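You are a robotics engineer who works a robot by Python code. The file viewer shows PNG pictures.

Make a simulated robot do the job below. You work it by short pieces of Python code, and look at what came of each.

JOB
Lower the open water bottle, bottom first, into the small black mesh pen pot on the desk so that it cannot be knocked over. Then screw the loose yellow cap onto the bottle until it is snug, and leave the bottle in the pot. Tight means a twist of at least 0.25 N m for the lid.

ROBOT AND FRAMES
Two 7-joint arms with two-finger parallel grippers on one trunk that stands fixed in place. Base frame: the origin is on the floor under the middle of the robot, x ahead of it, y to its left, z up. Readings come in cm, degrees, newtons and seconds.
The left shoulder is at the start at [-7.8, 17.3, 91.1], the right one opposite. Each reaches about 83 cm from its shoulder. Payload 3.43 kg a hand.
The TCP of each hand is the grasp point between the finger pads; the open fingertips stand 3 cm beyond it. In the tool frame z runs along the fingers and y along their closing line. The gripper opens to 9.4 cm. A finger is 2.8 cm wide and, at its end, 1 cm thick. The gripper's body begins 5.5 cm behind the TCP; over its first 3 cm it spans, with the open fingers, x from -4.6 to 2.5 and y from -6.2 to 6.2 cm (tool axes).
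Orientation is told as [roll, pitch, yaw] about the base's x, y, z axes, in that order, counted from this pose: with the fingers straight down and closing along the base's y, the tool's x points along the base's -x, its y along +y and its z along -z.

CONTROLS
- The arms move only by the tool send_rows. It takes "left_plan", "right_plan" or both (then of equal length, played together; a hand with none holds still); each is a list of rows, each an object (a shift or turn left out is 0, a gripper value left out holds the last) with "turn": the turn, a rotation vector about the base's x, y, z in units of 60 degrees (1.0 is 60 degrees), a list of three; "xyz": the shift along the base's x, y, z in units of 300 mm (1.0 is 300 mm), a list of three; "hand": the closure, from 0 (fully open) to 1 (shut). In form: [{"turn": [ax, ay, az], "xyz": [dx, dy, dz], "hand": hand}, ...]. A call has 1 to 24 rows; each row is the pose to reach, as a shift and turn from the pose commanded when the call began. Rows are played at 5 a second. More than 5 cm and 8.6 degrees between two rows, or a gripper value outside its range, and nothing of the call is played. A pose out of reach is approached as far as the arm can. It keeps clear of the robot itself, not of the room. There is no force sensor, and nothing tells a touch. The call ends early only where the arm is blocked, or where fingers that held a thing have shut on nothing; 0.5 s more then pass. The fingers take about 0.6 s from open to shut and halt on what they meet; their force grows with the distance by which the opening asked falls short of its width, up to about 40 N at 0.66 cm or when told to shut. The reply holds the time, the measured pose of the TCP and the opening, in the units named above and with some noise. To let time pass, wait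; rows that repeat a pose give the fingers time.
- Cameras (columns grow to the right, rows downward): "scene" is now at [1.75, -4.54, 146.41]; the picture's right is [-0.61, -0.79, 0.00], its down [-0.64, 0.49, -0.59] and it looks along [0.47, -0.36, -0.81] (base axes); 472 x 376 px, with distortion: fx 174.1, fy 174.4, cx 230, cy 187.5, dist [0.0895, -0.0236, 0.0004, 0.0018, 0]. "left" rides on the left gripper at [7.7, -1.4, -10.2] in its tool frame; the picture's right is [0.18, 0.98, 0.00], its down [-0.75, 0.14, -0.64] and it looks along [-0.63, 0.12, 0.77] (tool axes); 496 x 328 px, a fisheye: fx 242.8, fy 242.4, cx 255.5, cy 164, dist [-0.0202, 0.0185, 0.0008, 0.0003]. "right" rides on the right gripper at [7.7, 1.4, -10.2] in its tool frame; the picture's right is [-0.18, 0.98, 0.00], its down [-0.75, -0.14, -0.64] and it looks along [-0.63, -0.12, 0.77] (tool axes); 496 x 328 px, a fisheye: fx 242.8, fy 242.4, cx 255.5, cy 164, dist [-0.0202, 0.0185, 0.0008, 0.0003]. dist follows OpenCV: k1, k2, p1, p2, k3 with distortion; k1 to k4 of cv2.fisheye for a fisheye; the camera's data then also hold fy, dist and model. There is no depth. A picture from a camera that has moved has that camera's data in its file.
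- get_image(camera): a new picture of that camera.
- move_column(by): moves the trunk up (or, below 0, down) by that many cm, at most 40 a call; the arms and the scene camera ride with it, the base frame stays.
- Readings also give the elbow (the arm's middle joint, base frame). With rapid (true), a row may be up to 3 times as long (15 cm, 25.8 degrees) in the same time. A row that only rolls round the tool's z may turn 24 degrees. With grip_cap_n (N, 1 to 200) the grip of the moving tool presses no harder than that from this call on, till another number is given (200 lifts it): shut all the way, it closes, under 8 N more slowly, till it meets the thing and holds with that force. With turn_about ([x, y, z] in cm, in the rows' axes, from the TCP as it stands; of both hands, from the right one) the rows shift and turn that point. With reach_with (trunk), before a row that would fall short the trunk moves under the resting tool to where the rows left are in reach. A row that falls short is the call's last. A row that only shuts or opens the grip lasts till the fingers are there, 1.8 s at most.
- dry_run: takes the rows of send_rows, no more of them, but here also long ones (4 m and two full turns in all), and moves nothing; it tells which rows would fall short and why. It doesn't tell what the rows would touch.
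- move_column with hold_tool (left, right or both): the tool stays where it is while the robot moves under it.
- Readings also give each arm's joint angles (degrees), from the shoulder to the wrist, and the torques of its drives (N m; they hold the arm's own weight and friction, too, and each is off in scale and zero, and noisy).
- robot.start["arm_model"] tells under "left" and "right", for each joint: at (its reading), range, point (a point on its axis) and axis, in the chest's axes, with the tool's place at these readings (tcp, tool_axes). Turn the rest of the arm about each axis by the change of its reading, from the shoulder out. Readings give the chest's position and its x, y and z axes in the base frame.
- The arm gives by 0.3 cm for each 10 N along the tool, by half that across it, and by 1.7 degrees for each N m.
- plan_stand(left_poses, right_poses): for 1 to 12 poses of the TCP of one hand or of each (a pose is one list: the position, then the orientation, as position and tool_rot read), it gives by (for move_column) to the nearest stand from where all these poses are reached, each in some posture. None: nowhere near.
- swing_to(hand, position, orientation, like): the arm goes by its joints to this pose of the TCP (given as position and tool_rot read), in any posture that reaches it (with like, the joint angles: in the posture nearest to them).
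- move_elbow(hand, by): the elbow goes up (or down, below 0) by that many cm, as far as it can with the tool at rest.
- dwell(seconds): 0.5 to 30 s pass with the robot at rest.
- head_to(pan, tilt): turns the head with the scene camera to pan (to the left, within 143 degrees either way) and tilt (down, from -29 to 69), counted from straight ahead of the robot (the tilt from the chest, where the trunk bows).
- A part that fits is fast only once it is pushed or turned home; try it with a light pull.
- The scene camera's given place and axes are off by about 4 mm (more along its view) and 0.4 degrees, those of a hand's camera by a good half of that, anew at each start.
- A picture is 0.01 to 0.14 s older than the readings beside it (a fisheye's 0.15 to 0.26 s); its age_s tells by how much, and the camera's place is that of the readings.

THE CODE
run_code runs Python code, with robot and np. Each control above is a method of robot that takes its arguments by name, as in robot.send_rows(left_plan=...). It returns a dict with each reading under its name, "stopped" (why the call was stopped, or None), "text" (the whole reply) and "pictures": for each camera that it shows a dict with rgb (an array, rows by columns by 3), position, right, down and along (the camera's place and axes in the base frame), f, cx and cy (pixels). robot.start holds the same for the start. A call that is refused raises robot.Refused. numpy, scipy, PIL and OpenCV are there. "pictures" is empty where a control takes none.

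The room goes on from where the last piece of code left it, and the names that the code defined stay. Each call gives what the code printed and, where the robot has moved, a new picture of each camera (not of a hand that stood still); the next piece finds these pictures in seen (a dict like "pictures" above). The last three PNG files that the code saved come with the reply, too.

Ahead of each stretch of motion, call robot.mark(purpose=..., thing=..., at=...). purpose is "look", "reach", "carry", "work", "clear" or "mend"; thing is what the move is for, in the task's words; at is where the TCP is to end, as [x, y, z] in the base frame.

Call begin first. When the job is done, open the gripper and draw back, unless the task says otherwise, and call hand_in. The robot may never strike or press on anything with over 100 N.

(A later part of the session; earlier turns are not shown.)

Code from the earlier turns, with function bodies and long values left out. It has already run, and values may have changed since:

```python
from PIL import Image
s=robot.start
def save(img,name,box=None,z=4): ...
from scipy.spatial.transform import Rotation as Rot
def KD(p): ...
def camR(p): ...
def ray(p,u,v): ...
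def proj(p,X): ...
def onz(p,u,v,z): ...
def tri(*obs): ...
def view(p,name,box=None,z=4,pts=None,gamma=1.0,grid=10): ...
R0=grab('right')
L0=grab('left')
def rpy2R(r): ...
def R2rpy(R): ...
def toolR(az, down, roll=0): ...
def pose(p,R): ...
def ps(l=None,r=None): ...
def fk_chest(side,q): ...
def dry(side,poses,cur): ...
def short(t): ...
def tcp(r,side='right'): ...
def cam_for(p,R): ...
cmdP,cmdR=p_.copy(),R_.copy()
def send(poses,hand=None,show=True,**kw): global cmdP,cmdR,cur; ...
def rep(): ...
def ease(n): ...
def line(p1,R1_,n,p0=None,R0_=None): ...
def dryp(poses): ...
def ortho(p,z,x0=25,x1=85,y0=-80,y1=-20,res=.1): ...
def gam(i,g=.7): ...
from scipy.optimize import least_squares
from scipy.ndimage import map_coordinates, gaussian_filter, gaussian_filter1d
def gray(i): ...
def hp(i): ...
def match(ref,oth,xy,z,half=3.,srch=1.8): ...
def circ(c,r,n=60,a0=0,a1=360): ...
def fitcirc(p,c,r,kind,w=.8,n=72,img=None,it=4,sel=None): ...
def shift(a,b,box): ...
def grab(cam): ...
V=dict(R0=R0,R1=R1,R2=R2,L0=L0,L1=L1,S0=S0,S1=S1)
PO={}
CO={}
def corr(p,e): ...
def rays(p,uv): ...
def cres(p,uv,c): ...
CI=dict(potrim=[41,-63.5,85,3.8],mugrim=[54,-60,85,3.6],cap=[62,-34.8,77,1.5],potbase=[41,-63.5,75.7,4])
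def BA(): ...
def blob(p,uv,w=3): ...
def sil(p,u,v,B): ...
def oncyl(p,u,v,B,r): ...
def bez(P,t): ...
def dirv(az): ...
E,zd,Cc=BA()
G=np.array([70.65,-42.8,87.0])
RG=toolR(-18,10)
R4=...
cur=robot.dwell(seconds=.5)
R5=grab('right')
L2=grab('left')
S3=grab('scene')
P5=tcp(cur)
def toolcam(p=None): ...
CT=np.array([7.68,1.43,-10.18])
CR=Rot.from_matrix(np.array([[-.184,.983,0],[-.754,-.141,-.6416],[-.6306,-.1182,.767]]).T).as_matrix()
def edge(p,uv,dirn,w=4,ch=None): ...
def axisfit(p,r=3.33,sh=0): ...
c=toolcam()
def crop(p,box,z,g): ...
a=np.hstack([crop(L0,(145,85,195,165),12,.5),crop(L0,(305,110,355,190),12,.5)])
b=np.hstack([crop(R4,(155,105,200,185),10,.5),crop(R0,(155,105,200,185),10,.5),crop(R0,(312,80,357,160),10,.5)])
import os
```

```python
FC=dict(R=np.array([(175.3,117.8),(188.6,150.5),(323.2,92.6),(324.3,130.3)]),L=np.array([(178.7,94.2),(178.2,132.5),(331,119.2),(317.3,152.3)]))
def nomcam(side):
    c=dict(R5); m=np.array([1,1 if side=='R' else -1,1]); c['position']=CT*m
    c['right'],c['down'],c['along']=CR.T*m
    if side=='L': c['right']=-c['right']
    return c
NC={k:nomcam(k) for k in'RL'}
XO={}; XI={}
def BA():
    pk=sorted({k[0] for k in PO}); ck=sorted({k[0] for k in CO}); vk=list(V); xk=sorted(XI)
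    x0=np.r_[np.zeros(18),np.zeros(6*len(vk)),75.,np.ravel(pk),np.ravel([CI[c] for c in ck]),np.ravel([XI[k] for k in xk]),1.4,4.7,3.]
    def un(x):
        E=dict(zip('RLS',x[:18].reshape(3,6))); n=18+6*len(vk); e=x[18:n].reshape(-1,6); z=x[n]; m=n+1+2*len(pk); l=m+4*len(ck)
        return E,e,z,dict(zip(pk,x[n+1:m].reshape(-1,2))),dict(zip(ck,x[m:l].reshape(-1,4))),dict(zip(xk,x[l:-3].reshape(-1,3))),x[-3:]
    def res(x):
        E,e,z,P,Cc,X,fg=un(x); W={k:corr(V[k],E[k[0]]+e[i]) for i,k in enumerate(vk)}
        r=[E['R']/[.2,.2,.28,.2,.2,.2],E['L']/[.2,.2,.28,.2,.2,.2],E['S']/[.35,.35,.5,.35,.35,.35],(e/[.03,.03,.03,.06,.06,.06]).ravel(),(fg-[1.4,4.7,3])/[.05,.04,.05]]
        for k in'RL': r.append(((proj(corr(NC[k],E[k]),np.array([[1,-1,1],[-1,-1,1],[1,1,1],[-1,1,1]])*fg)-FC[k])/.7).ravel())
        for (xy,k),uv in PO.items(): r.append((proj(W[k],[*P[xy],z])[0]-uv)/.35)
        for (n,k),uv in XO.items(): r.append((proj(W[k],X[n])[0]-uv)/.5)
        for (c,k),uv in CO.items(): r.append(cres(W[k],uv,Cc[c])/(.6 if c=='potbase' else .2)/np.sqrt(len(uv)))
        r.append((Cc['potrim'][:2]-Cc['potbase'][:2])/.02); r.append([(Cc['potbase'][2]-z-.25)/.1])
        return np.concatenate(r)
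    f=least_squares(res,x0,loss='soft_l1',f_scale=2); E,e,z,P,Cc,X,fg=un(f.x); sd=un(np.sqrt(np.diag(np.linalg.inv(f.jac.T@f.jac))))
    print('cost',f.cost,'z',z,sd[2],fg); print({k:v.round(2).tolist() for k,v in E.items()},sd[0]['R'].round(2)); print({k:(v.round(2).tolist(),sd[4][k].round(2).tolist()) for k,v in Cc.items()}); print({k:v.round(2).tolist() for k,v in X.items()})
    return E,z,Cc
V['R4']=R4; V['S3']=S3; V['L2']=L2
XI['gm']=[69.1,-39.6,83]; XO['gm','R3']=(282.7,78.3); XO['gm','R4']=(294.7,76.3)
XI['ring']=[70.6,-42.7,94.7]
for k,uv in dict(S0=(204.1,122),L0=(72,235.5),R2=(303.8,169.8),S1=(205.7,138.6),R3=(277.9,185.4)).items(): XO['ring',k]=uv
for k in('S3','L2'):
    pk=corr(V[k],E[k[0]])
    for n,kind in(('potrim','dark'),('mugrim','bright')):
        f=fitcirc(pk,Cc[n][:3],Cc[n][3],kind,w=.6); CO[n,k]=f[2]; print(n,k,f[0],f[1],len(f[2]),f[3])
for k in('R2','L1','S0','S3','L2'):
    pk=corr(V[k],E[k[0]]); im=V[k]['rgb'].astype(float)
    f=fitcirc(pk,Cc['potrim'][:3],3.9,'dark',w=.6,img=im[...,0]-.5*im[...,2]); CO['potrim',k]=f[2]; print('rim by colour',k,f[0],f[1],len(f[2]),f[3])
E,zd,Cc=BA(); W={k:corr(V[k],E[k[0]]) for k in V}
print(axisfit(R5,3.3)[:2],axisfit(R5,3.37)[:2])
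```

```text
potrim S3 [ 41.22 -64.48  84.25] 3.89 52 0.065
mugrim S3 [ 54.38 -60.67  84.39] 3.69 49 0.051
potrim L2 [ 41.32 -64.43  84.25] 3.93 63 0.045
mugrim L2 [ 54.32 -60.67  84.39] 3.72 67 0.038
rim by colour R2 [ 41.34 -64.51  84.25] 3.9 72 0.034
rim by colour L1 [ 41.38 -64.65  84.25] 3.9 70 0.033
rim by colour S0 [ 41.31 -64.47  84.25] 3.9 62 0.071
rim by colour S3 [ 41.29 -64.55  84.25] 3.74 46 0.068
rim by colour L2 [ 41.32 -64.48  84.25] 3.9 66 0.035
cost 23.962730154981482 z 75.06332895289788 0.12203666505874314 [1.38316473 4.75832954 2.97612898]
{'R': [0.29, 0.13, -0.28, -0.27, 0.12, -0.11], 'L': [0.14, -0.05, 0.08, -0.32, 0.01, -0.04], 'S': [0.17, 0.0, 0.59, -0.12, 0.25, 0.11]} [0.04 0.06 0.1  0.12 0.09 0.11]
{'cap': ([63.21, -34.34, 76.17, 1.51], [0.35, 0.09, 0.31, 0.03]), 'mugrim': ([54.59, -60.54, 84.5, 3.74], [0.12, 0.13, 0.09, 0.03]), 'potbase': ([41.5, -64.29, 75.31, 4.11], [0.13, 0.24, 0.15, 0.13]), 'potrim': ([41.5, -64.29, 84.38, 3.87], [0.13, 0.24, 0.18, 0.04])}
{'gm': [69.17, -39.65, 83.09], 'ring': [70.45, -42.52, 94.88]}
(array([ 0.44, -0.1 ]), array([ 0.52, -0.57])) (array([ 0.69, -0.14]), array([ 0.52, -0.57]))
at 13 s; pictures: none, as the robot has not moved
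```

```python
def axisfit2(c,L,Rr,r,z):
    L=[edge(c,uv,(1,-.28),3) for uv in L]; Rr=[edge(c,uv,(1,-.1),3) for uv in Rr]; D=rays(c,L+Rr)
    def res(x):
        n=np.cross(D,[0,0,1.]); return abs(n@(np.r_[x,z]-c['position']))/np.linalg.norm(n,axis=1)-r
    f=least_squares(res,[70.5,-42.6]); return f.x.round(2),f.fun.round(2)
for r in(3.2,3.25,3.3,3.35):
    x,rs=axisfit2(W['R4'],[(171.5,86),(175.5,102),(178.5,114)],[(309,60),(311,80),(313,97),(314.3,112)],r,84)
    print(r,x,rs,'mark radius',np.hypot(*(x-[69.17,-39.65])).round(2),'fw',((x-P5[0][:2])@dirv(-18)[:2]).round(2))
POT=np.array([41.5,-64.3])
for az in(-18,-30,-43): print(az,dryp([(G+[-1,0,5],RG),([62,-48,99],toolR((az-36)/3,10)),([*POT,99],toolR(az,10)),([*POT,87.3],toolR(az,10))]))
```

```text
3.2 [ 70.42 -42.52] [ 0.01 -0.   -0.01  0.01 -0.01  0.   -0.  ] mark radius 3.13 fw -0.3
3.25 [ 70.58 -42.59] [ 0.01 -0.   -0.01  0.01 -0.01  0.   -0.  ] mark radius 3.26 fw -0.13
3.3 [ 70.74 -42.67] [ 0.01 -0.   -0.01  0.01 -0.01  0.   -0.  ] mark radius 3.4 fw 0.05
3.35 [ 70.9  -42.74] [ 0.01 -0.   -0.01  0.01 -0.01  0.   -0.  ] mark radius 3.54 fw 0.22
-18 every row is in reach
-30 every row is in reach
-43 every row is in reach
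at 13 s; pictures: scene
```

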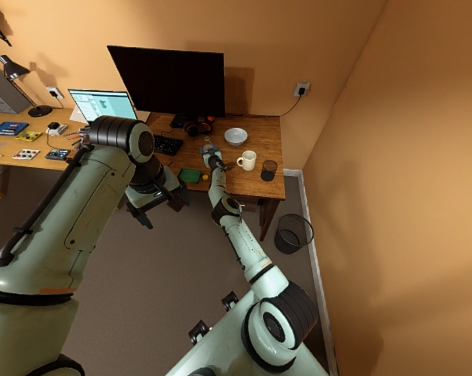

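```python
AZP=-20; RP=toolR(AZP,10); TP=np.r_[POT,0]+.1*dirv(AZP)
robot.mark(purpose='carry',thing='open water bottle',at=[float(TP[0]),float(TP[1]),87.3])
pl=[(bez([G,G+[-.5,0,13],[62,-46,102],TP+[0,0,100.5],TP+[0,0,98]],t),toolR(-18+(AZP+18)*t,10)) for t in ease(17)]
print(np.array([p for p,R in pl]).round(1).tolist())
t=dryp(pl); print(t)
if 'every' in t:
    send(pl); cur=robot.dwell(seconds=.5); rep()
    R6=grab('right'); L3=grab('left'); S4=grab('scene')
    p,R=tcp(cur)
    pts=np.vstack([circ(Cc['potrim'],3.87,24),circ([p[0],p[1],p[2]-11.95],3.1,24),circ([p[0],p[1],p[2]+7.85],1.7,12)])
    view(corr(S4,E['S']),'a.png',(240,115,315,195),12,gamma=.7,pts=pts)
    view(corr(L3,E['L']),'b.png',(0,40,90,150),9,gamma=.7,pts=pts)
    print(axisfit(R5,3.25)[:2],axisfit(R6,3.25)[:2],shift(R5,R6,(190,120,300,175)))
```

```text
[[70.6, -42.8, 87.5], [70.5, -42.8, 88.9], [70.2, -43.0, 90.9], [69.4, -43.3, 93.1], [68.1, -44.0, 95.2], [66.1, -45.2, 97.1], [63.4, -47.0, 98.6], [60.1, -49.4, 99.6], [56.3, -52.2, 100.1], [52.4, -55.2, 100.3], [48.8, -58.2, 100.1], [45.8, -60.7, 99.7], [43.7, -62.5, 99.3], [42.4, -63.7, 98.8], [41.8, -64.2, 98.4], [41.6, -64.3, 98.1], [41.6, -64.3, 98.0]]
every row is in reach
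t 16.8 stopped None pos [ 41.69 -64.45  98.07] err [ 0.1  -0.12  0.07] roterr [-0.03  0.12 -0.09] open 6.58
  q [8.1, 46.5, -73.5, 89.7, -35.5, -68.4, 59.4] tau [-3.67, -16.46, -6.38, -5.27, 1.5, -1.08, 0.0] elbow [20.06, -30.91, 115.6] chest [-8.3, -0.08, 101.51]
t 17.3 stopped None pos [ 41.68 -64.44  98.06] err [ 0.09 -0.11  0.06] roterr [-0.03  0.12 -0.09] open 6.58
  q [8.1, 46.5, -73.5, 89.7, -35.5, -68.4, 59.4] tau [-3.69, -17.15, -6.5, -5.76, 1.46, -1.1, 0.08] elbow [20.06, -30.91, 115.6] chest [-8.3, -0.08, 101.51]
(array([ 0.25, -0.07]), array([ 0.52, -0.57])) (array([ 0.1 , -0.09]), array([-3.7 , -0.73])) (array([-0.19, -0.43], dtype=float32), 0.932)
at 17 s; pictures: scene, right, a.png, b.png
```

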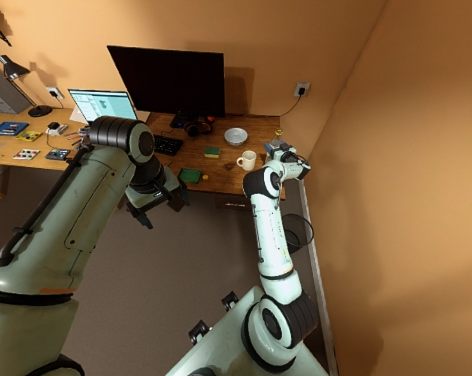

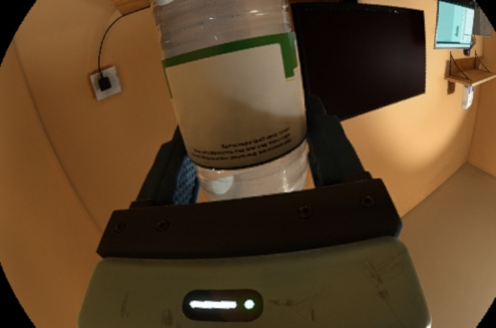

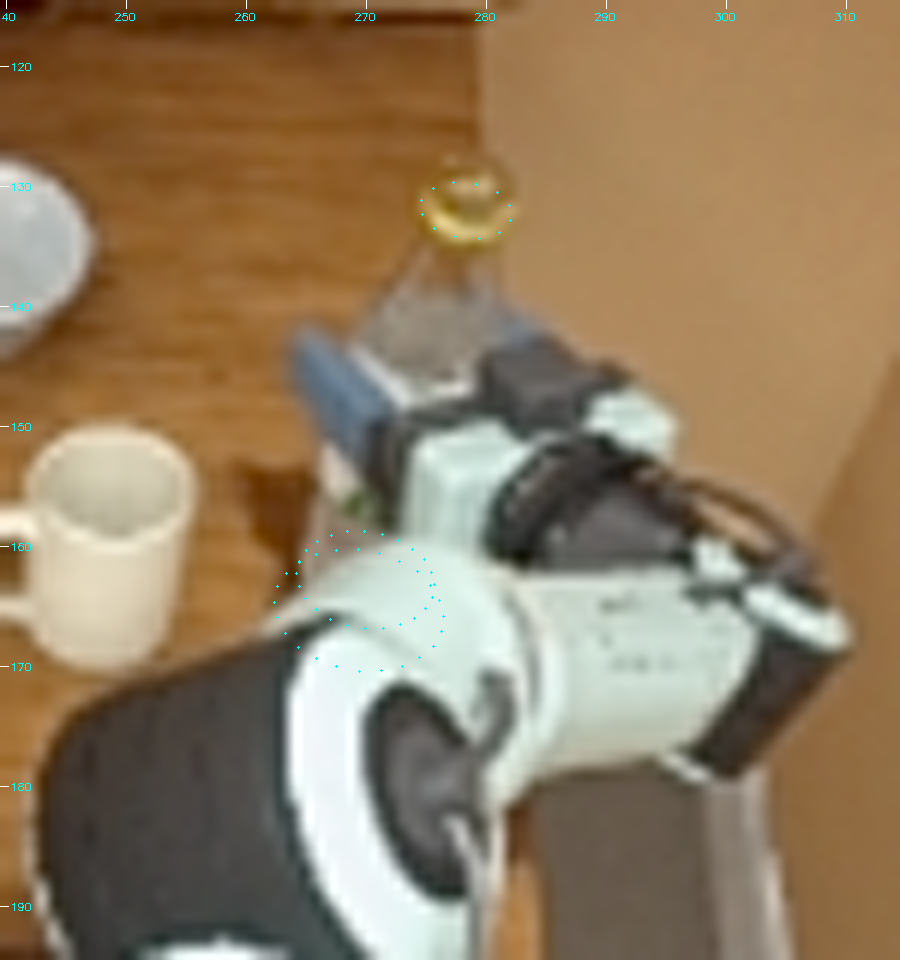

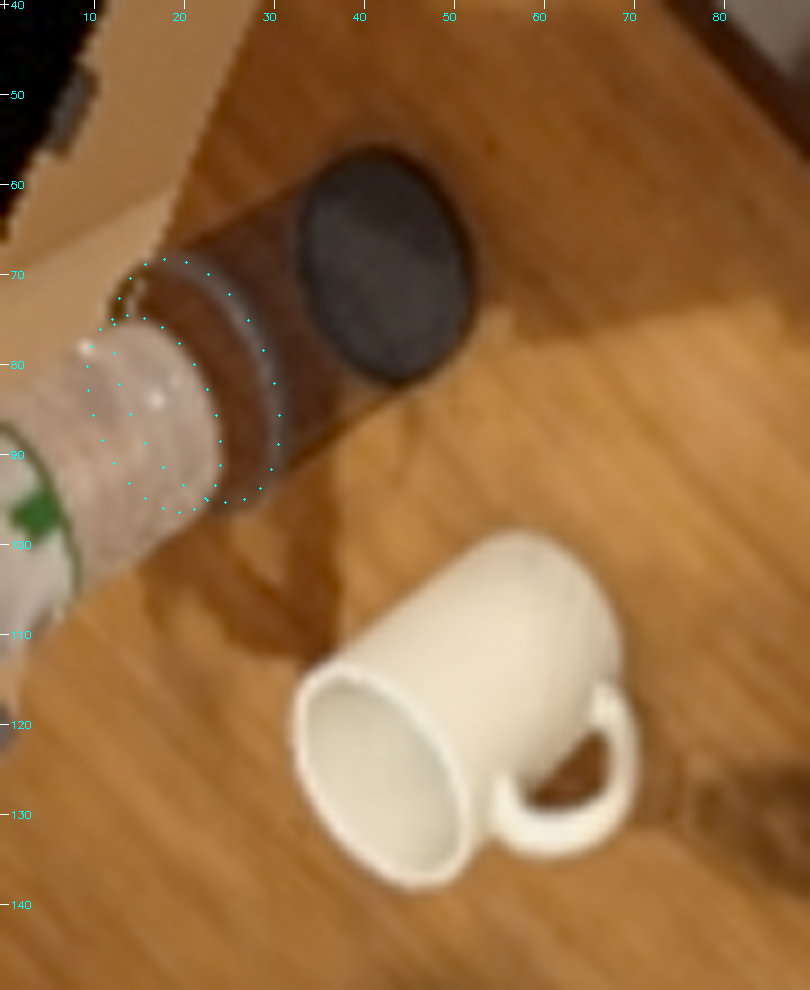

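```python
TP=np.array([41.45,-64.25,0])
robot.mark(purpose='carry',thing='open water bottle into the pen pot',at=[41.45,-64.25,87.3])
tau0=np.array(cur['right_joint torques'])
send(line(TP+[0,0,95.9],RP,3))
tau=np.array(cur['right_joint torques'])
if abs(tau[4]-tau0[4])<.7 and abs(tau[5]-tau0[5])<.7 and cur['right_position'][2]<96.2:
    send(line(TP+[0,0,87.45],RP,9)); cur=robot.dwell(seconds=.5); rep()
R7=grab('right'); L4=grab('left'); p,R=tcp(cur)
pts=np.vstack([circ(Cc['potrim'],3.87,24),circ([p[0],p[1],p[2]-12],3.1,24),circ([p[0],p[1],p[2]+7.85],1.7,12)])
view(corr(L4,E['L']),'b.png',(0,40,90,150),9,gamma=.7,pts=pts); print(shift(R5,R7,(190,120,300,175)))
```

```text
t 18.4 stopped None pos [ 41.57 -64.29  95.99] err [ 0.12 -0.04  0.09] roterr [-0.07  0.02  0.01] open 6.58
  q [9.7, 48.3, -71.5, 90.1, -33.3, -69.6, 57.3] tau [-3.44, -16.91, -6.19, -4.89, 1.37, -1.24, 0.03] elbow [20.54, -31.78, 114.27] chest [-8.3, -0.08, 101.51]
t 20.5 stopped None pos [ 41.43 -64.48  87.5 ] err [-0.02 -0.23  0.05] roterr [-0.1  -0.07  0.01] open 6.58
  q [16.4, 57.9, -64.9, 86.9, -24.9, -73.0, 52.1] tau [-3.79, -18.5, -6.33, -4.53, 1.38, -1.21, 0.0] elbow [21.82, -33.02, 108.58] chest [-8.43, -0.05, 101.59]
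t 21.0 stopped None pos [ 41.43 -64.47  87.5 ] err [-0.02 -0.22  0.05] roterr [-0.1  -0.07 -0.09] open 6.58
  q [16.4, 57.9, -64.9, 87.0, -24.9, -73.0, 52.1] tau [-3.84, -19.14, -6.58, -4.37, 1.36, -1.31, 0.02] elbow [21.9, -33.14, 108.77] chest [-8.43, -0.05, 101.59]
(array([-0.34, -0.58], dtype=float32), 0.756)
at 21 s; pictures: scene, right, b.png
```

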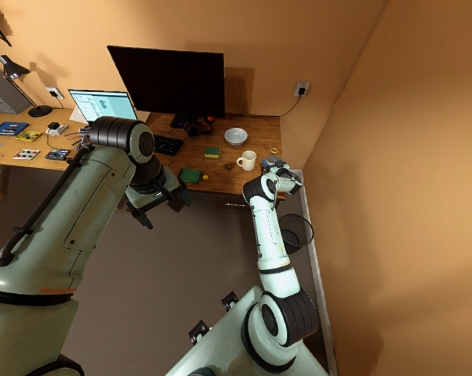

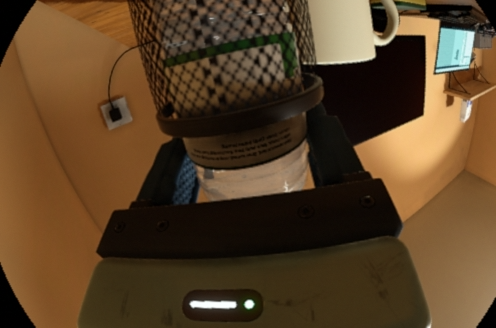

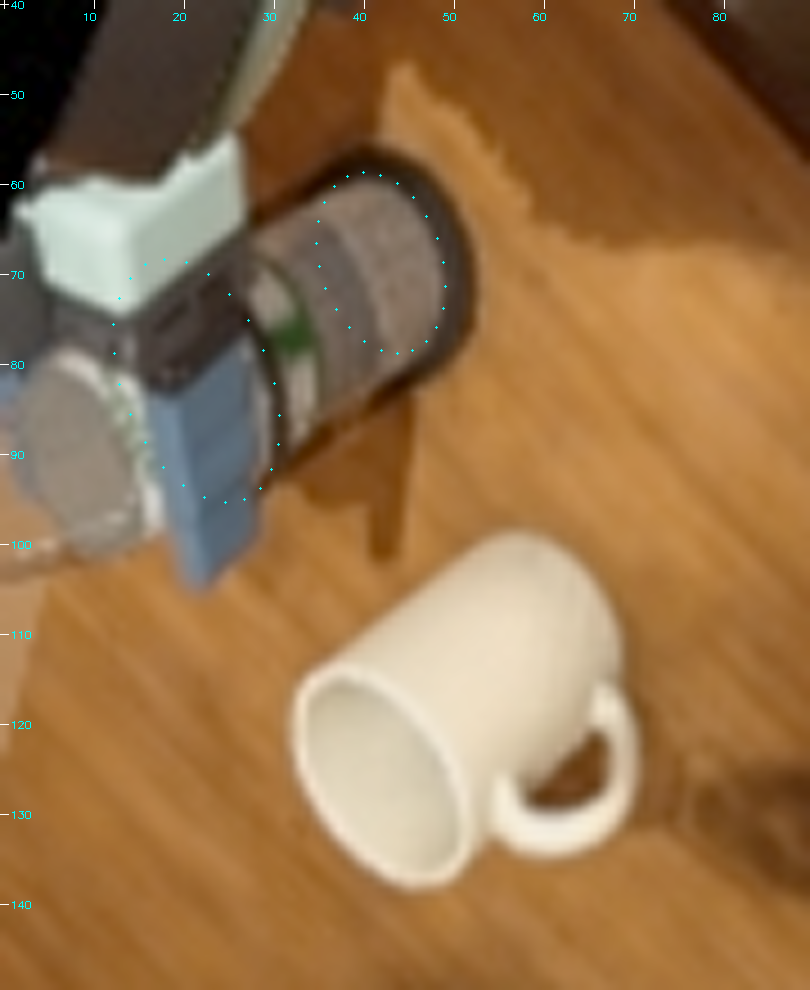

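```python
send(line(TP+[0,0,87.17],RP,2))
```

```text
t 21.6 stopped None pos [ 41.59 -64.28  87.48] err [ 0.14 -0.03  0.31] roterr [-0.1  -0.07 -0.09] open 6.58
  q [16.5, 58.0, -64.8, 87.0, -24.8, -73.0, 52.0] tau [-3.03, -16.24, -5.65, -3.67, 0.81, -0.73, 0.04] elbow [22.03, -33.44, 108.49] chest [-8.45, -0.01, 101.59]
at 22 s; pictures: scene
```

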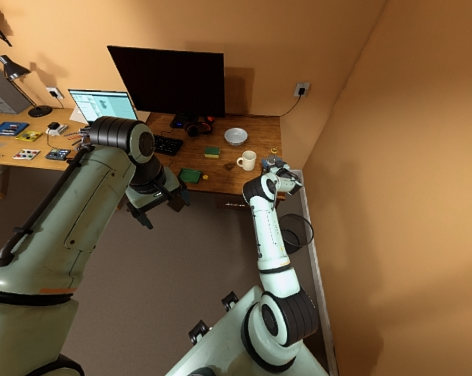

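```python
view(W['R2'],'a.png',(295,25,400,100),12,gamma=.6)
view(W['R3'],'b.png',(295,0,440,50),9,gamma=.6)
view(W['R0'],'c.png',(270,155,340,200),14,gamma=.6)
```

```text
at 22 s; pictures: a.png, b.png, c.png
```

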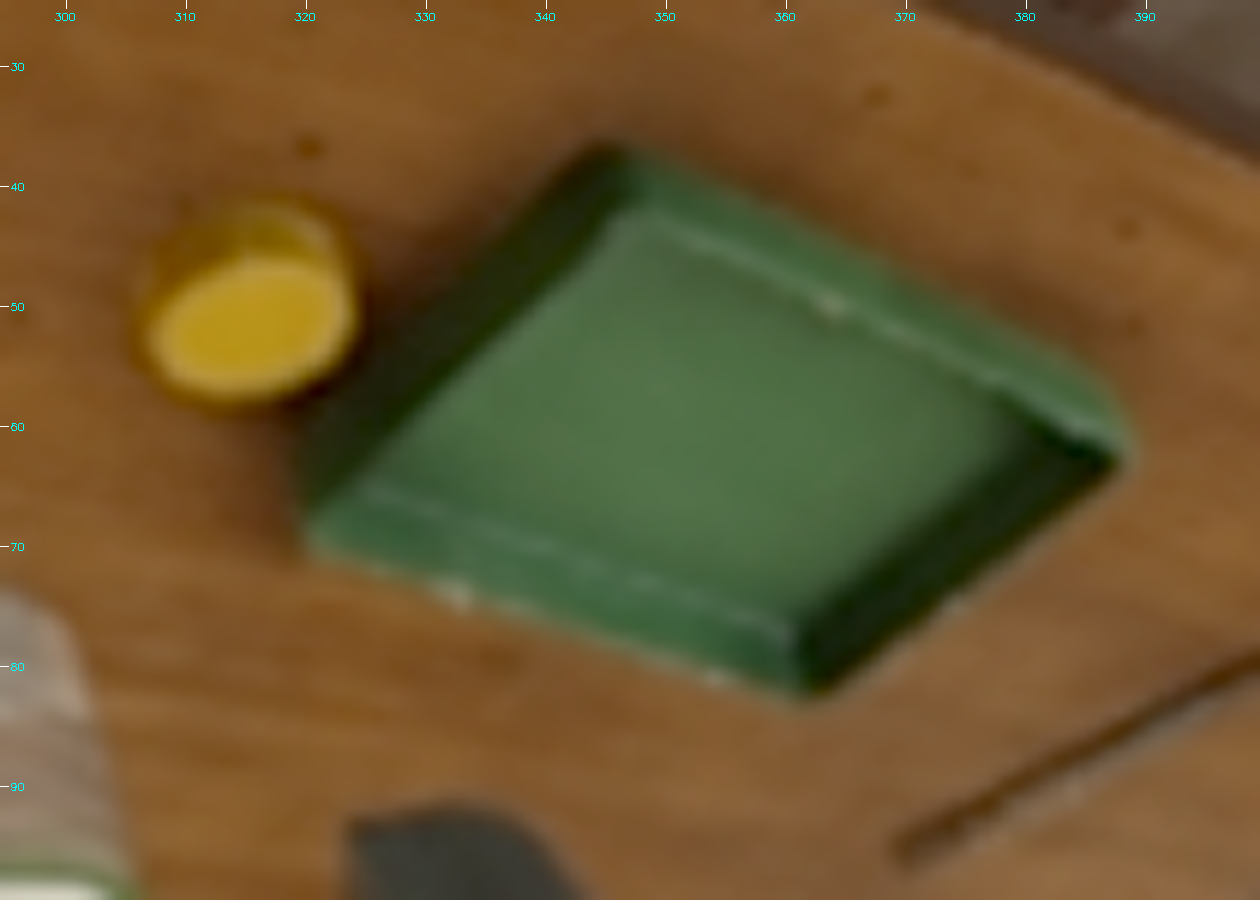

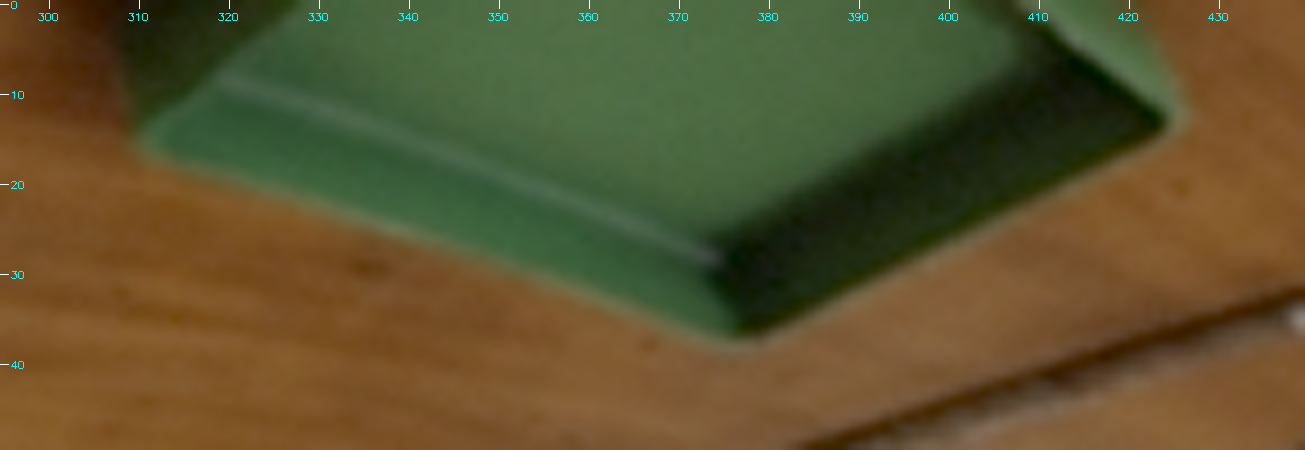

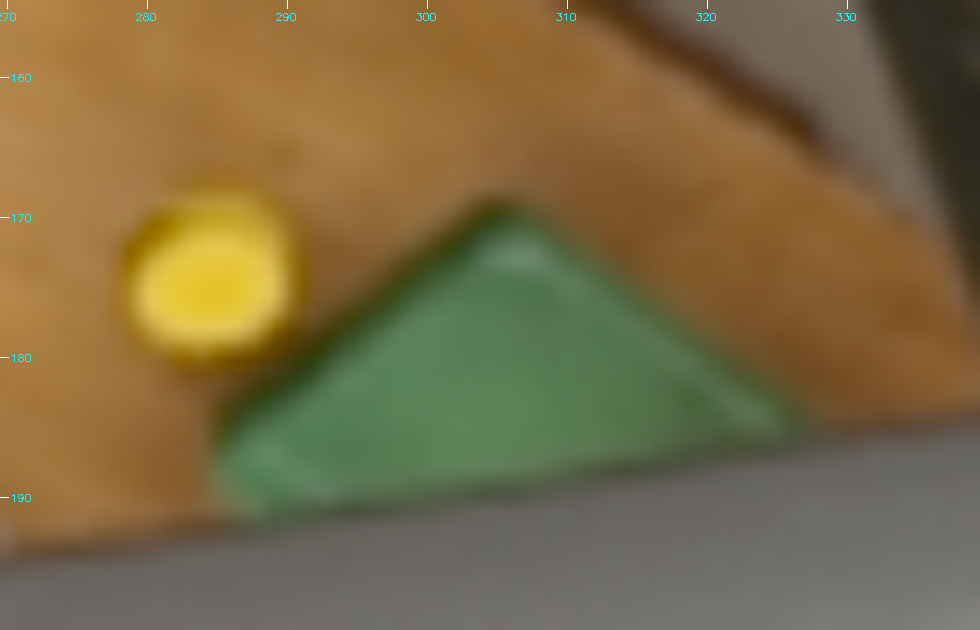

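```python
T1=onz(W['R2'],345,35,zd);T2=onz(W['R2'],319,62.5,zd); print(T1,T2,onz(W['R0'],305,167.7,zd),onz(W['R0'],284.5,185.5,zd))
print(tri((W['R2'],319.8,69.8),(W['R3'],309.3,15.7),(W['R0'],285,189.7)),sil(W['R2'],346.5,41.5,T1[:2]),sil(W['R2'],319.8,69.8,T2[:2]))
print('cap base near edge',onz(W['R2'],315,41.0,zd),'top',[onz(W['R2'],315.3,52,z).round(2) for z in(76.2,76.4,76.6)])
te=(T2-T1)[:2]; tl=np.linalg.norm(te); te/=tl; tn=np.array([-te[1],te[0]]); print(tn,tl,(np.array([62.95,-34.33])-T1[:2])@tn)
def boxpts(x,y,z,st=.35):
    g=[np.linspace(a,b,max(2,int(abs(b-a)/st)+2)) for a,b in(x,y,z)]
    P=np.array(np.meshgrid(*g)).reshape(3,-1).T
    return P[np.any([(P[:,i]==g[i][0])|(P[:,i]==g[i][-1]) for i in range(3)],0)]
def grip_pts(op):
    P=[]
    for sg in(1,-1):
        P+=[boxpts((-1.4,1.4),(sg*op/2,sg*(op/2+1)),(.4,3)),boxpts((-1.4,1.4),(sg*op/2,sg*(op/2+1.8)),(-5.5,.4))]
    P+=[boxpts((-4.6,2.5),(-6.2,6.2),(-12,-5.5),.8),boxpts((6,11),(-1,4),(-14,-8.7),.8)]
    return np.vstack(P)
def d_tray(P):
    a=(P[:,:2]-T1[:2])@te; b=(P[:,:2]-T1[:2])@tn
    q=np.c_[abs(a-tl/2)-tl/2,abs(b-6)-6,P[:,2]-76.9]; return (np.linalg.norm(np.maximum(q,0),axis=1)+np.minimum(q.max(1),0)).min()
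def d_cyl(P,c,r,top):
    q=np.c_[np.linalg.norm(P[:,:2]-c,axis=1)-r,P[:,2]-top]; return (np.linalg.norm(np.maximum(q,0),axis=1)+np.minimum(q.max(1),0)).min()
def corner_tcp(pt,az,d): R=toolR(az,d); return np.array(pt)-R@np.array([1.4,0,3.]),R
CAP=np.array([62.95,-34.33])
for d in(45,50,55):
  for az in(25,10,-13,-30,-45):
    p,R=corner_tcp([*CAP,zd+.15],az,d); P=grip_pts(4.2)@R.T+p
    print(d,az,round(d_tray(P),2),short(dryp([([36,-58,97],toolR(-20,25)),([50,-40,93],toolR(az/2,40)),(p,R)])), 'cam z',round((boxpts((6,11),(-1,4),(-14,-8.7),.8)@R.T+p)[:,2].min()-zd,1))
```

```text
[ 62.32581042 -28.1782114   75.06332895] [ 67.92422315 -34.6248693   75.06332895] [ 62.34872611 -28.29295886  75.06332895] [ 68.35384067 -34.78251167  75.06332895]
(array([ 68.9 , -34.92,  76.22]), [0.08, 0.07, 0.14]) (np.float64(-0.25), np.float64(76.64)) (np.float64(-0.3), np.float64(76.88))
cap base near edge [ 61.52851328 -33.73587876  75.06332895] top [array([ 63.15, -34.42,  76.2 ]), array([ 62.92, -34.41,  76.4 ]), array([ 62.69, -34.4 ,  76.6 ])]
[0.75503316 0.65568661] 8.538244736536646 -3.562361573891137
45 25 0.86 OK cam z 1.6
45 10 0.4 OK cam z 1.6
45 -13 0.08 OK cam z 1.6
45 -30 0.09 OK cam z 1.6
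45 -45 0.15 OK cam z 1.6
50 25 0.66 OK cam z 2.9
50 10 0.17 OK cam z 2.9
50 -13 -0.07 OK cam z 2.9
50 -30 0.01 OK cam z 2.9
50 -45 0.31 OK cam z 2.9
55 25 0.5 OK cam z 4.2
55 10 0.0 OK cam z 4.2
55 -13 -0.14 OK cam z 4.2
55 -30 -0.08 OK cam z 4.2
55 -45 0.31 OK cam z 4.2
at 22 s; pictures: scene
```

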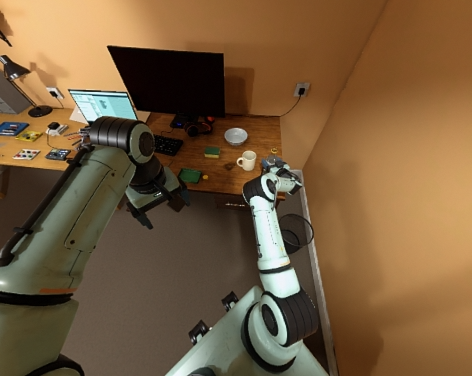

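```python
DC=50; AZC=22
BOT=np.array([41.5,-64.25]); MUG=np.array([54.6,-60.55])
pc,RC=corner_tcp([*CAP,zd+.15],AZC,DC); PRE=pc+[0,0,3.6]-1.5*dirv(AZC)
p0=cmdP.copy(); pl=[];hands=[]
for t in ease(15):
    pl.append((bez([p0,p0-13*dirv(AZP)+[0,0,5],[30,-50,96],PRE+[-10,-4,9],PRE],t),toolR(AZP+(AZC-AZP)*t**1.2,10+(DC-10)*t**1.2)))
    hands.append(np.interp(t,[0,.3,.8,1],[.08,.08,1-4.3/9.4,1-4.3/9.4]))
for (p,R),h in zip(pl,hands):
    P=grip_pts(9.4*(1-h))@R.T+p
    print(p.round(1),round(h,2),np.round([d_cyl(P,BOT,3.25,90),d_cyl(P,BOT,2,97),d_cyl(P,POT,4.2,84.6),d_cyl(P,MUG,4,84.7),d_cyl(P,[58,-55.5],2.5,84),d_tray(P),P[:,2].min()-zd],1))
print(max(np.linalg.norm(a[0]-b[0]) for a,b in zip(pl,pl[1:])),max(np.degrees(Rot.from_matrix(a[1]@b[1].T).magnitude()) for a,b in zip(pl,pl[1:])))
seq=pl[1::2]+[pl[-1],(pc,RC),([50,-50,101],toolR(15,DC))]+[corner_tcp([*BOT,96.2],az,DC) for az in(10,0,-20,-40,-60,-80,-90,-95,-100)]
print(len(seq),dryp(seq))
```

```text
[ 40.8 -64.   87.4] 0.08 [ 1.1  2.3  1.   5.5 11.2 35.1  3.1]
[ 39.3 -63.3  88.1] 0.08 [ 0.9  2.2  1.6  7.3 12.6 35.8  3.9]
[ 37.2 -62.1  89.1] 0.08 [ 0.6  1.8  2.5  9.9 14.7 36.7  5.2]
[ 35.4 -60.2  90.3] 0.08 [ 1.1  2.2  3.6 12.6 16.8 37.3  6.9]
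[ 34.3 -57.8  91.4] 0.08 [ 2.3  3.   4.9 14.9 18.6 36.9  8.6]
[ 34.5 -54.8  92.2] 0.13 [ 3.3  3.9  5.8 15.3 19.4 35.5 10.1]
[ 36.2 -51.5  92.5] 0.22 [ 5.3  6.2  7.  14.1 18.3 32.9 11.2]
[ 39.3 -48.   92.1] 0.31 [ 8.3  9.2  9.3 12.6 15.3 29.  11.7]
[ 43.5 -44.6  91.1] 0.4 [10.4 11.2 11.9 11.8 12.5 24.3 11.7]
[ 48.  -41.6  89.4] 0.49 [12.3 13.1 13.1 12.5 11.1 19.1 11.1]
[ 52.4 -39.1  87.5] 0.54 [14.  14.8 15.2 12.3 11.2 14.1  9.4]
[ 56.  -37.3  85.5] 0.54 [16.1 17.2 16.9 12.2 10.2  9.9  7.3]
[ 58.7 -36.1  83.7] 0.54 [18.1 19.4 17.3 12.6  9.7  6.7  5.5]
[ 60.2 -35.4  82.5] 0.54 [18.5 19.7 17.6 12.8  9.8  4.7  4.2]
[ 60.8 -35.2  82. ] 0.54 [18.6 19.9 17.7 12.9  9.8  4.1  3.8]
5.696063473457585 6.159046837529416
19 every row is in reach
at 22 s; pictures: scene
```

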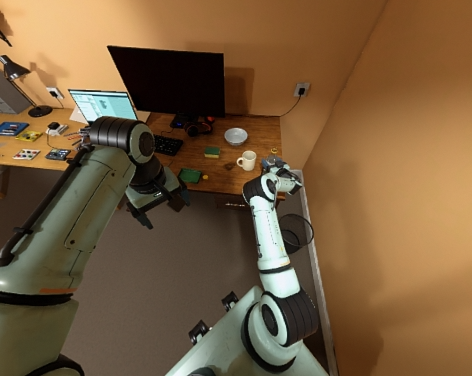

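```python
MID=np.array([34.0,-60.6,90.8]); RM=toolR(-15,20)
robot.mark(purpose='clear',thing='water bottle in the pen pot',at=MID.tolist())
p0=cmdP.copy()
pl=[(p0,cmdR)]+[(bez([p0,p0-5*dirv(AZP)+[0,0,1.8],MID],t),toolR(AZP+5*t*t,10+10*t*t)) for t in ease(5)]
send(pl,0)
R8=grab('right')
robot.mark(purpose='reach',thing='loose yellow cap',at=pc.round(1).tolist())
pl=[];hands=[]
for t in ease(14):
    pl.append((bez([MID,[33,-50,94],PRE+[-10,-4,8],PRE],t),toolR(-15+(AZC+15)*t,20+(DC-20)*t)))
    hands.append(np.interp(t,[0,.6,1],[0,1-4.3/9.4,1-4.3/9.4]))
print(max(np.linalg.norm(a[0]-b[0]) for a,b in zip(pl,pl[1:])),min(d_cyl(grip_pts(9.4)@R.T+p,BOT,3.25,97) for p,R in pl))
t=dryp(pl); print(t)
if 'every' in t and cur['stopped'] is None:
    send(pl,hands); cur=robot.dwell(seconds=.5); rep()
    R9=grab('right'); S5=grab('scene'); L5=grab('left')
    view(corr(R9,E['R']),'a.png',(140,0,380,170),6,gamma=.7,pts=np.vstack([circ([*CAP,76.35],1.5,24),circ([*CAP,zd],1.5,24)]))
    view(corr(S5,E['S']),'b.png',(235,125,305,195),12,gamma=.7,pts=np.vstack([circ(Cc['potrim'],3.87,24),circ([*BOT,95.3],1.7,12)]))
view(corr(R8,E['R']),'c.png',None,3,gamma=.6,grid=20)
```

```text
t 23.5 stopped None pos [ 33.98 -60.66  90.85] err [-0.02 -0.06  0.05] roterr [ 0.13  0.07 -0.12] open 9.38
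  q [8.9, 49.0, -76.8, 104.1, -43.4, -81.5, 54.4] tau [-2.92, -13.97, -6.35, -3.22, 0.79, -0.62, 0.06] elbow [20.59, -31.11, 114.27] chest [-8.47, -0.03, 101.44]
4.781768141520922 1.8036351937577013
every row is in reach
t 26.8 stopped None pos [ 60.95 -35.45  82.02] err [ 0.18 -0.24  0.01] roterr [-0.15  0.16 -0.26] open 4.36
  q [-4.5, 72.2, -78.7, 52.0, -77.2, -62.6, 95.2] tau [-7.04, -18.58, -4.82, -2.93, 0.67, 0.15, -0.02] elbow [26.55, -21.69, 105.14] chest [-8.46, 0.08, 101.49]
t 27.3 stopped None pos [ 60.95 -35.45  82.01] err [ 0.18 -0.24 -0.  ] roterr [ 0.  -0.  -0.2] open 4.36
  q [-4.6, 72.2, -78.6, 52.0, -77.1, -62.6, 95.1] tau [-6.34, -18.43, -4.99, -3.21, 0.6, 0.06, 0.03] elbow [26.57, -21.38, 105.08] chest [-8.46, 0.07, 101.49]
at 27 s; pictures: scene, right, a.png, b.png, c.png
```

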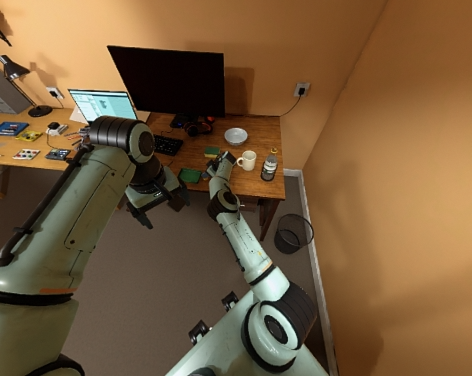

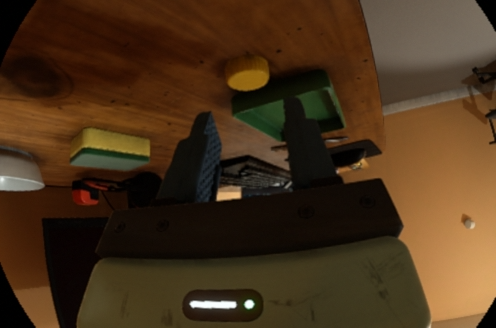

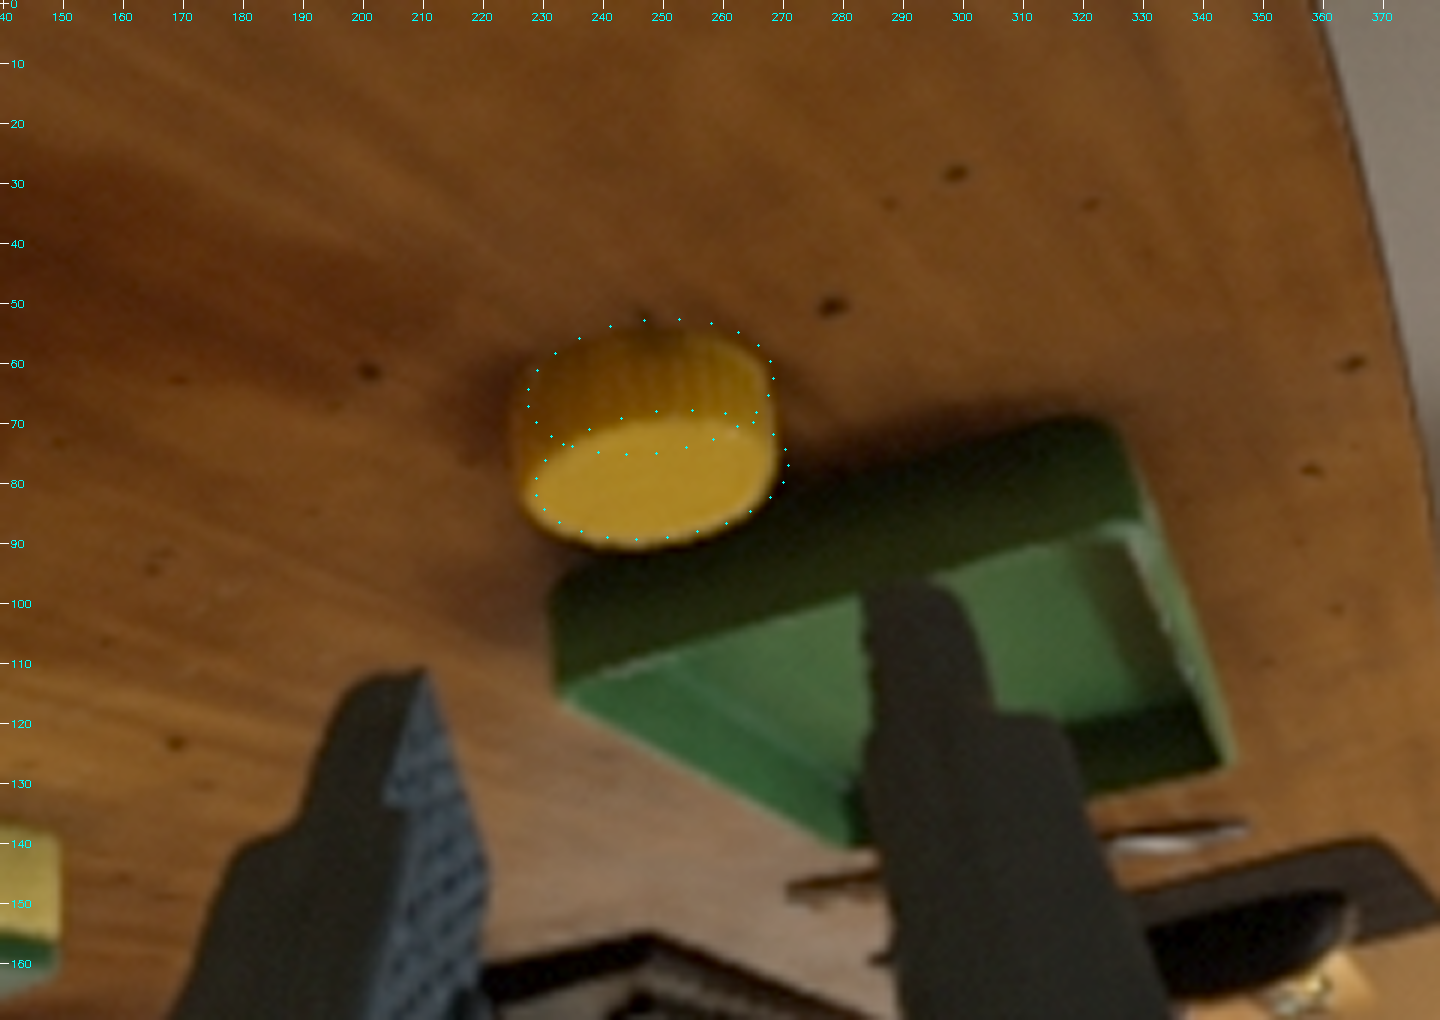

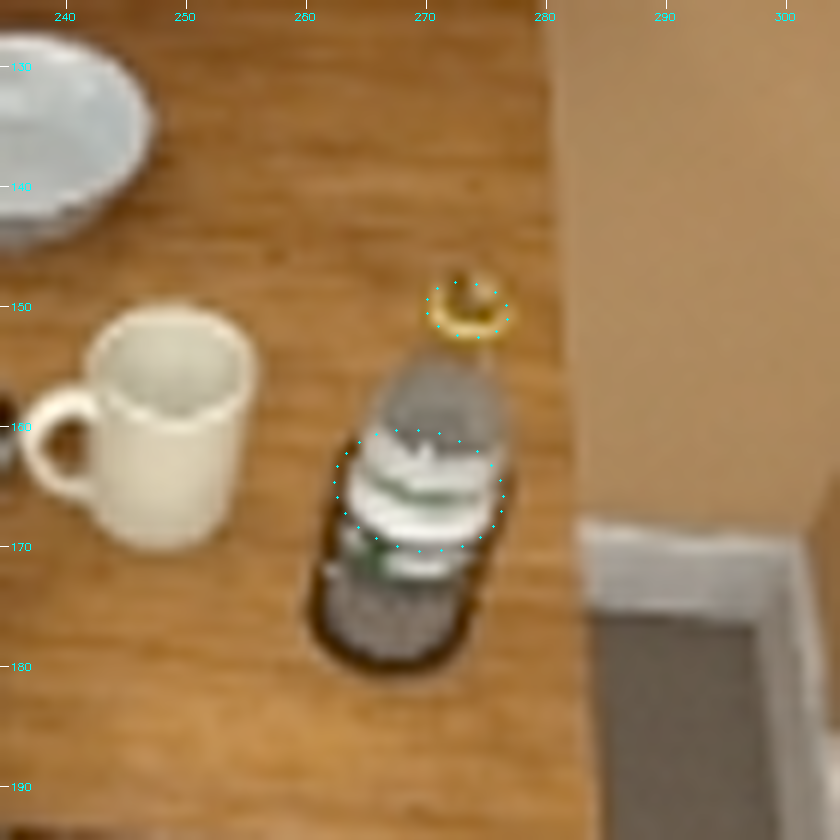

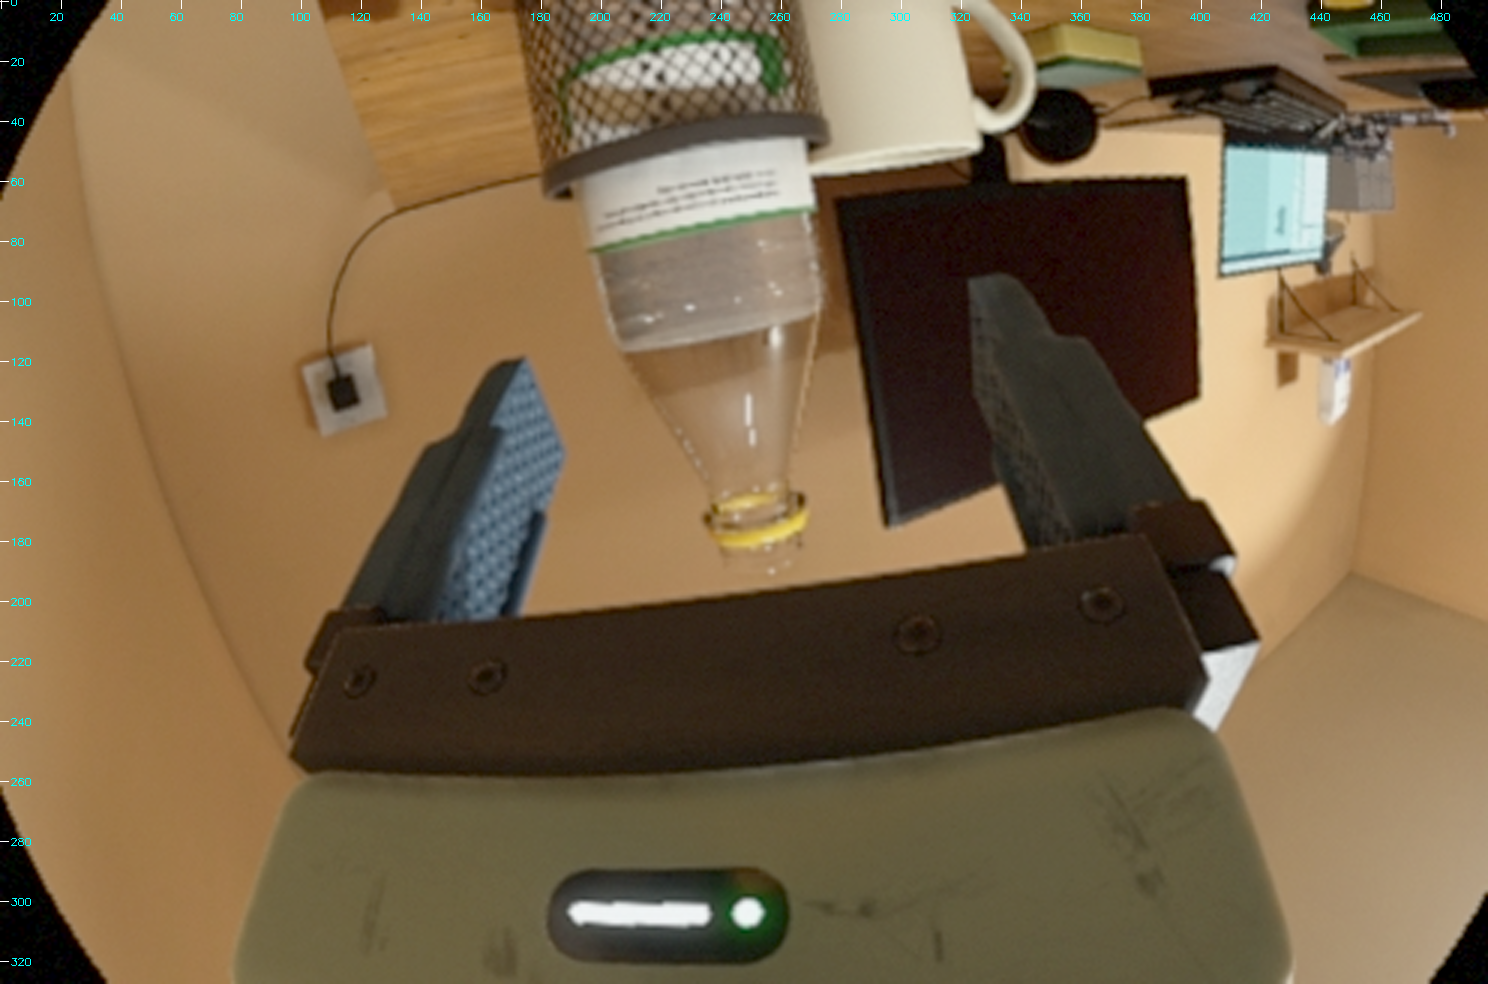

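```python
V['R9']=R9; w9=corr(R9,E['R'])
for uv in[(278.3,50.5),(298.8,28.3),(201,61.3),(169,123),(365,60),(358,77.7)]:
    b,a=blob(R9,uv,2); X=onz(w9,*b,zd); key=(round(X[0],1),round(X[1],1))
    for k0 in {k[0] for k in PO}:
        if np.hypot(k0[0]-key[0],k0[1]-key[1])<.8: key=k0
    PO[key,'R9']=b; o=[]
    for k in('R2','R1'):
        q=proj(W[k],X)[0]; b2,a2=blob(V[k],q,2.5); o.append((k,(b2-q).round(1).tolist(),round(float(a2),3)))
        if a2>.05 and np.abs(b2-q).max()<2: PO[key,k]=b2
    print(key,o)
f=fitcirc(w9,[63.1,-34.4,76.35],1.5,'down',w=.4,img=R9['rgb'][...,1].astype(float)); CO['cap','R9']=f[2]; print(f[0],f[1],len(f[2]),f[3])
CI['cap']=[63,-34.4,76.4,1.5]
E,zd,Cc=BA(); W={k:corr(V[k],E[k[0]]) for k in V}; w9=W['R9']
c=Cc['cap'][:2]; print([sil(w9,*uv,c) for uv in[(224.5,70),(269.3,70)]],oncyl(w9,246,54.3,c,1.6))
T1=onz(w9,322,68,zd);T2=onz(w9,231,96,zd); print(T1,T2,sil(w9,329,87,T1[:2]))
```

```text
(np.float64(60.6), np.float64(-32.7)) [('R2', [0.2, -0.6], 0.151), ('R1', [-2.5, 2.4], 0.073)]
(np.float64(58.5), np.float64(-32.1)) [('R2', [0.1, -0.6], 0.053), ('R1', [-0.1, 0.1], 0.024)]
(np.float64(62.6), np.float64(-37.7)) [('R2', [0.0, -0.4], 0.086), ('R1', [-0.6, 0.3], 0.042)]
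(np.float64(74.1), np.float64(-41.0)) [('R2', [-2.5, -0.2], 0.038), ('R1', [-0.4, -0.8], 0.01)]
(np.float64(60.7), np.float64(-25.2)) [('R2', [0.2, -0.4], 0.111), ('R1', [2.4, -2.5], 0.193)]
(np.float64(63.5), np.float64(-23.9)) [('R2', [0.2, -0.5], 0.085), ('R1', [-2.5, 0.7], 0.04)]
[ 63.13 -34.42  76.35] 1.47 61 0.02
cost 26.570690009959634 z 75.03179877400095 0.06932822973871397 [1.3812324  4.74857882 2.97834214]
{'R': [0.3, 0.09, -0.24, -0.37, 0.11, -0.06], 'L': [0.15, -0.08, 0.1, -0.41, -0.01, -0.04], 'S': [0.16, -0.01, 0.64, -0.09, 0.24, 0.17]} [0.03 0.05 0.07 0.08 0.07 0.09]
{'cap': ([63.24, -34.38, 76.26, 1.49], [0.13, 0.05, 0.09, 0.02]), 'mugrim': ([54.67, -60.6, 84.48, 3.75], [0.09, 0.11, 0.08, 0.02]), 'potbase': ([41.57, -64.34, 75.27, 4.12], [0.11, 0.22, 0.12, 0.13]), 'potrim': ([41.57, -64.34, 84.34, 3.88], [0.11, 0.22, 0.16, 0.04])}
{'gm': [69.25, -39.68, 83.1], 'ring': [70.52, -42.56, 94.9]}
[(np.float64(-1.63), np.float64(75.2)), (np.float64(1.61), np.float64(75.69))] [ 61.68 -34.74  75.07]
[ 62.74784173 -28.25934288  75.03179877] [ 68.13280731 -34.79864234  75.03179877] (np.float64(0.15), np.float64(76.85))
at 27 s; pictures: none, as the robot has not moved
```

```python
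CAP=np.array([63.24,-34.39])
te=(T2-T1)[:2]; tl=np.linalg.norm(te); te/=tl; tn=np.array([-te[1],te[0]])
pc,RC=corner_tcp([CAP[0]-.12,CAP[1]+.1,zd+.17],AZC,DC)
print(d_tray(grip_pts(4.36)@RC.T+pc))
robot.mark(purpose='reach',thing='loose yellow cap',at=pc.round(1).tolist())
p0=cmdP.copy()
send([(bez([p0,pc+[0,0,1.5],pc],t),RC) for t in ease(5)])
p,R=tcp(cur); cn=p+R@[1.4,0,3]; print('corner',cn)
if np.hypot(*(cn[:2]-CAP))<.35 and cn[2]<zd+.35:
    send([(cmdP,cmdR)],1,grip_cap_n=25)
cur=robot.dwell(seconds=.5); rep()
R10=grab('right'); P10=tcp(cur); cn=P10[0]+P10[1]@[1.4,0,3]; print('corner',cn)
view(corr(R10,E['R']),'a.png',(180,65,320,165),10,gamma=.6,pts=np.vstack([circ([*CAP,76.28],1.6,24),circ([*CAP,zd],1.6,24)]))
```

```text
0.5550070866581528
t 28.7 stopped None pos [ 62.4  -34.6   78.54] err [0.07 0.01 0.14] roterr [ 0.  -0.  -0.2] open 4.36
  q [-0.5, 76.7, -77.0, 43.7, -76.4, -59.1, 98.3] tau [-6.96, -19.36, -3.98, -2.87, 0.62, 0.14, -0.04] elbow [26.65, -22.78, 101.85] chest [-8.46, 0.07, 101.49]
corner [ 63.19469158 -34.28214604  75.34196402]
t 29.8 stopped None pos [ 62.4  -34.59  78.55] err [0.07 0.02 0.15] roterr [ 0.  -0.  -0.2] open 3.03
  q [-0.6, 76.7, -77.0, 43.7, -76.4, -59.0, 98.3] tau [-6.69, -18.75, -4.39, -3.3, 0.6, 0.11, 0.04] elbow [26.55, -22.36, 101.76] chest [-8.46, 0.07, 101.49]
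t 30.3 stopped None pos [ 62.4  -34.59  78.55] err [0.07 0.02 0.15] roterr [ 0.  -0.  -0.2] open 3.03
  q [-0.6, 76.7, -77.0, 43.7, -76.4, -59.0, 98.3] tau [-6.6, -19.05, -4.35, -3.08, 0.58, 0.13, 0.02] elbow [26.55, -22.36, 101.76] chest [-8.46, 0.07, 101.49]
corner [ 63.19469158 -34.27214604  75.35196402]
at 30 s; pictures: scene, right, a.png
```

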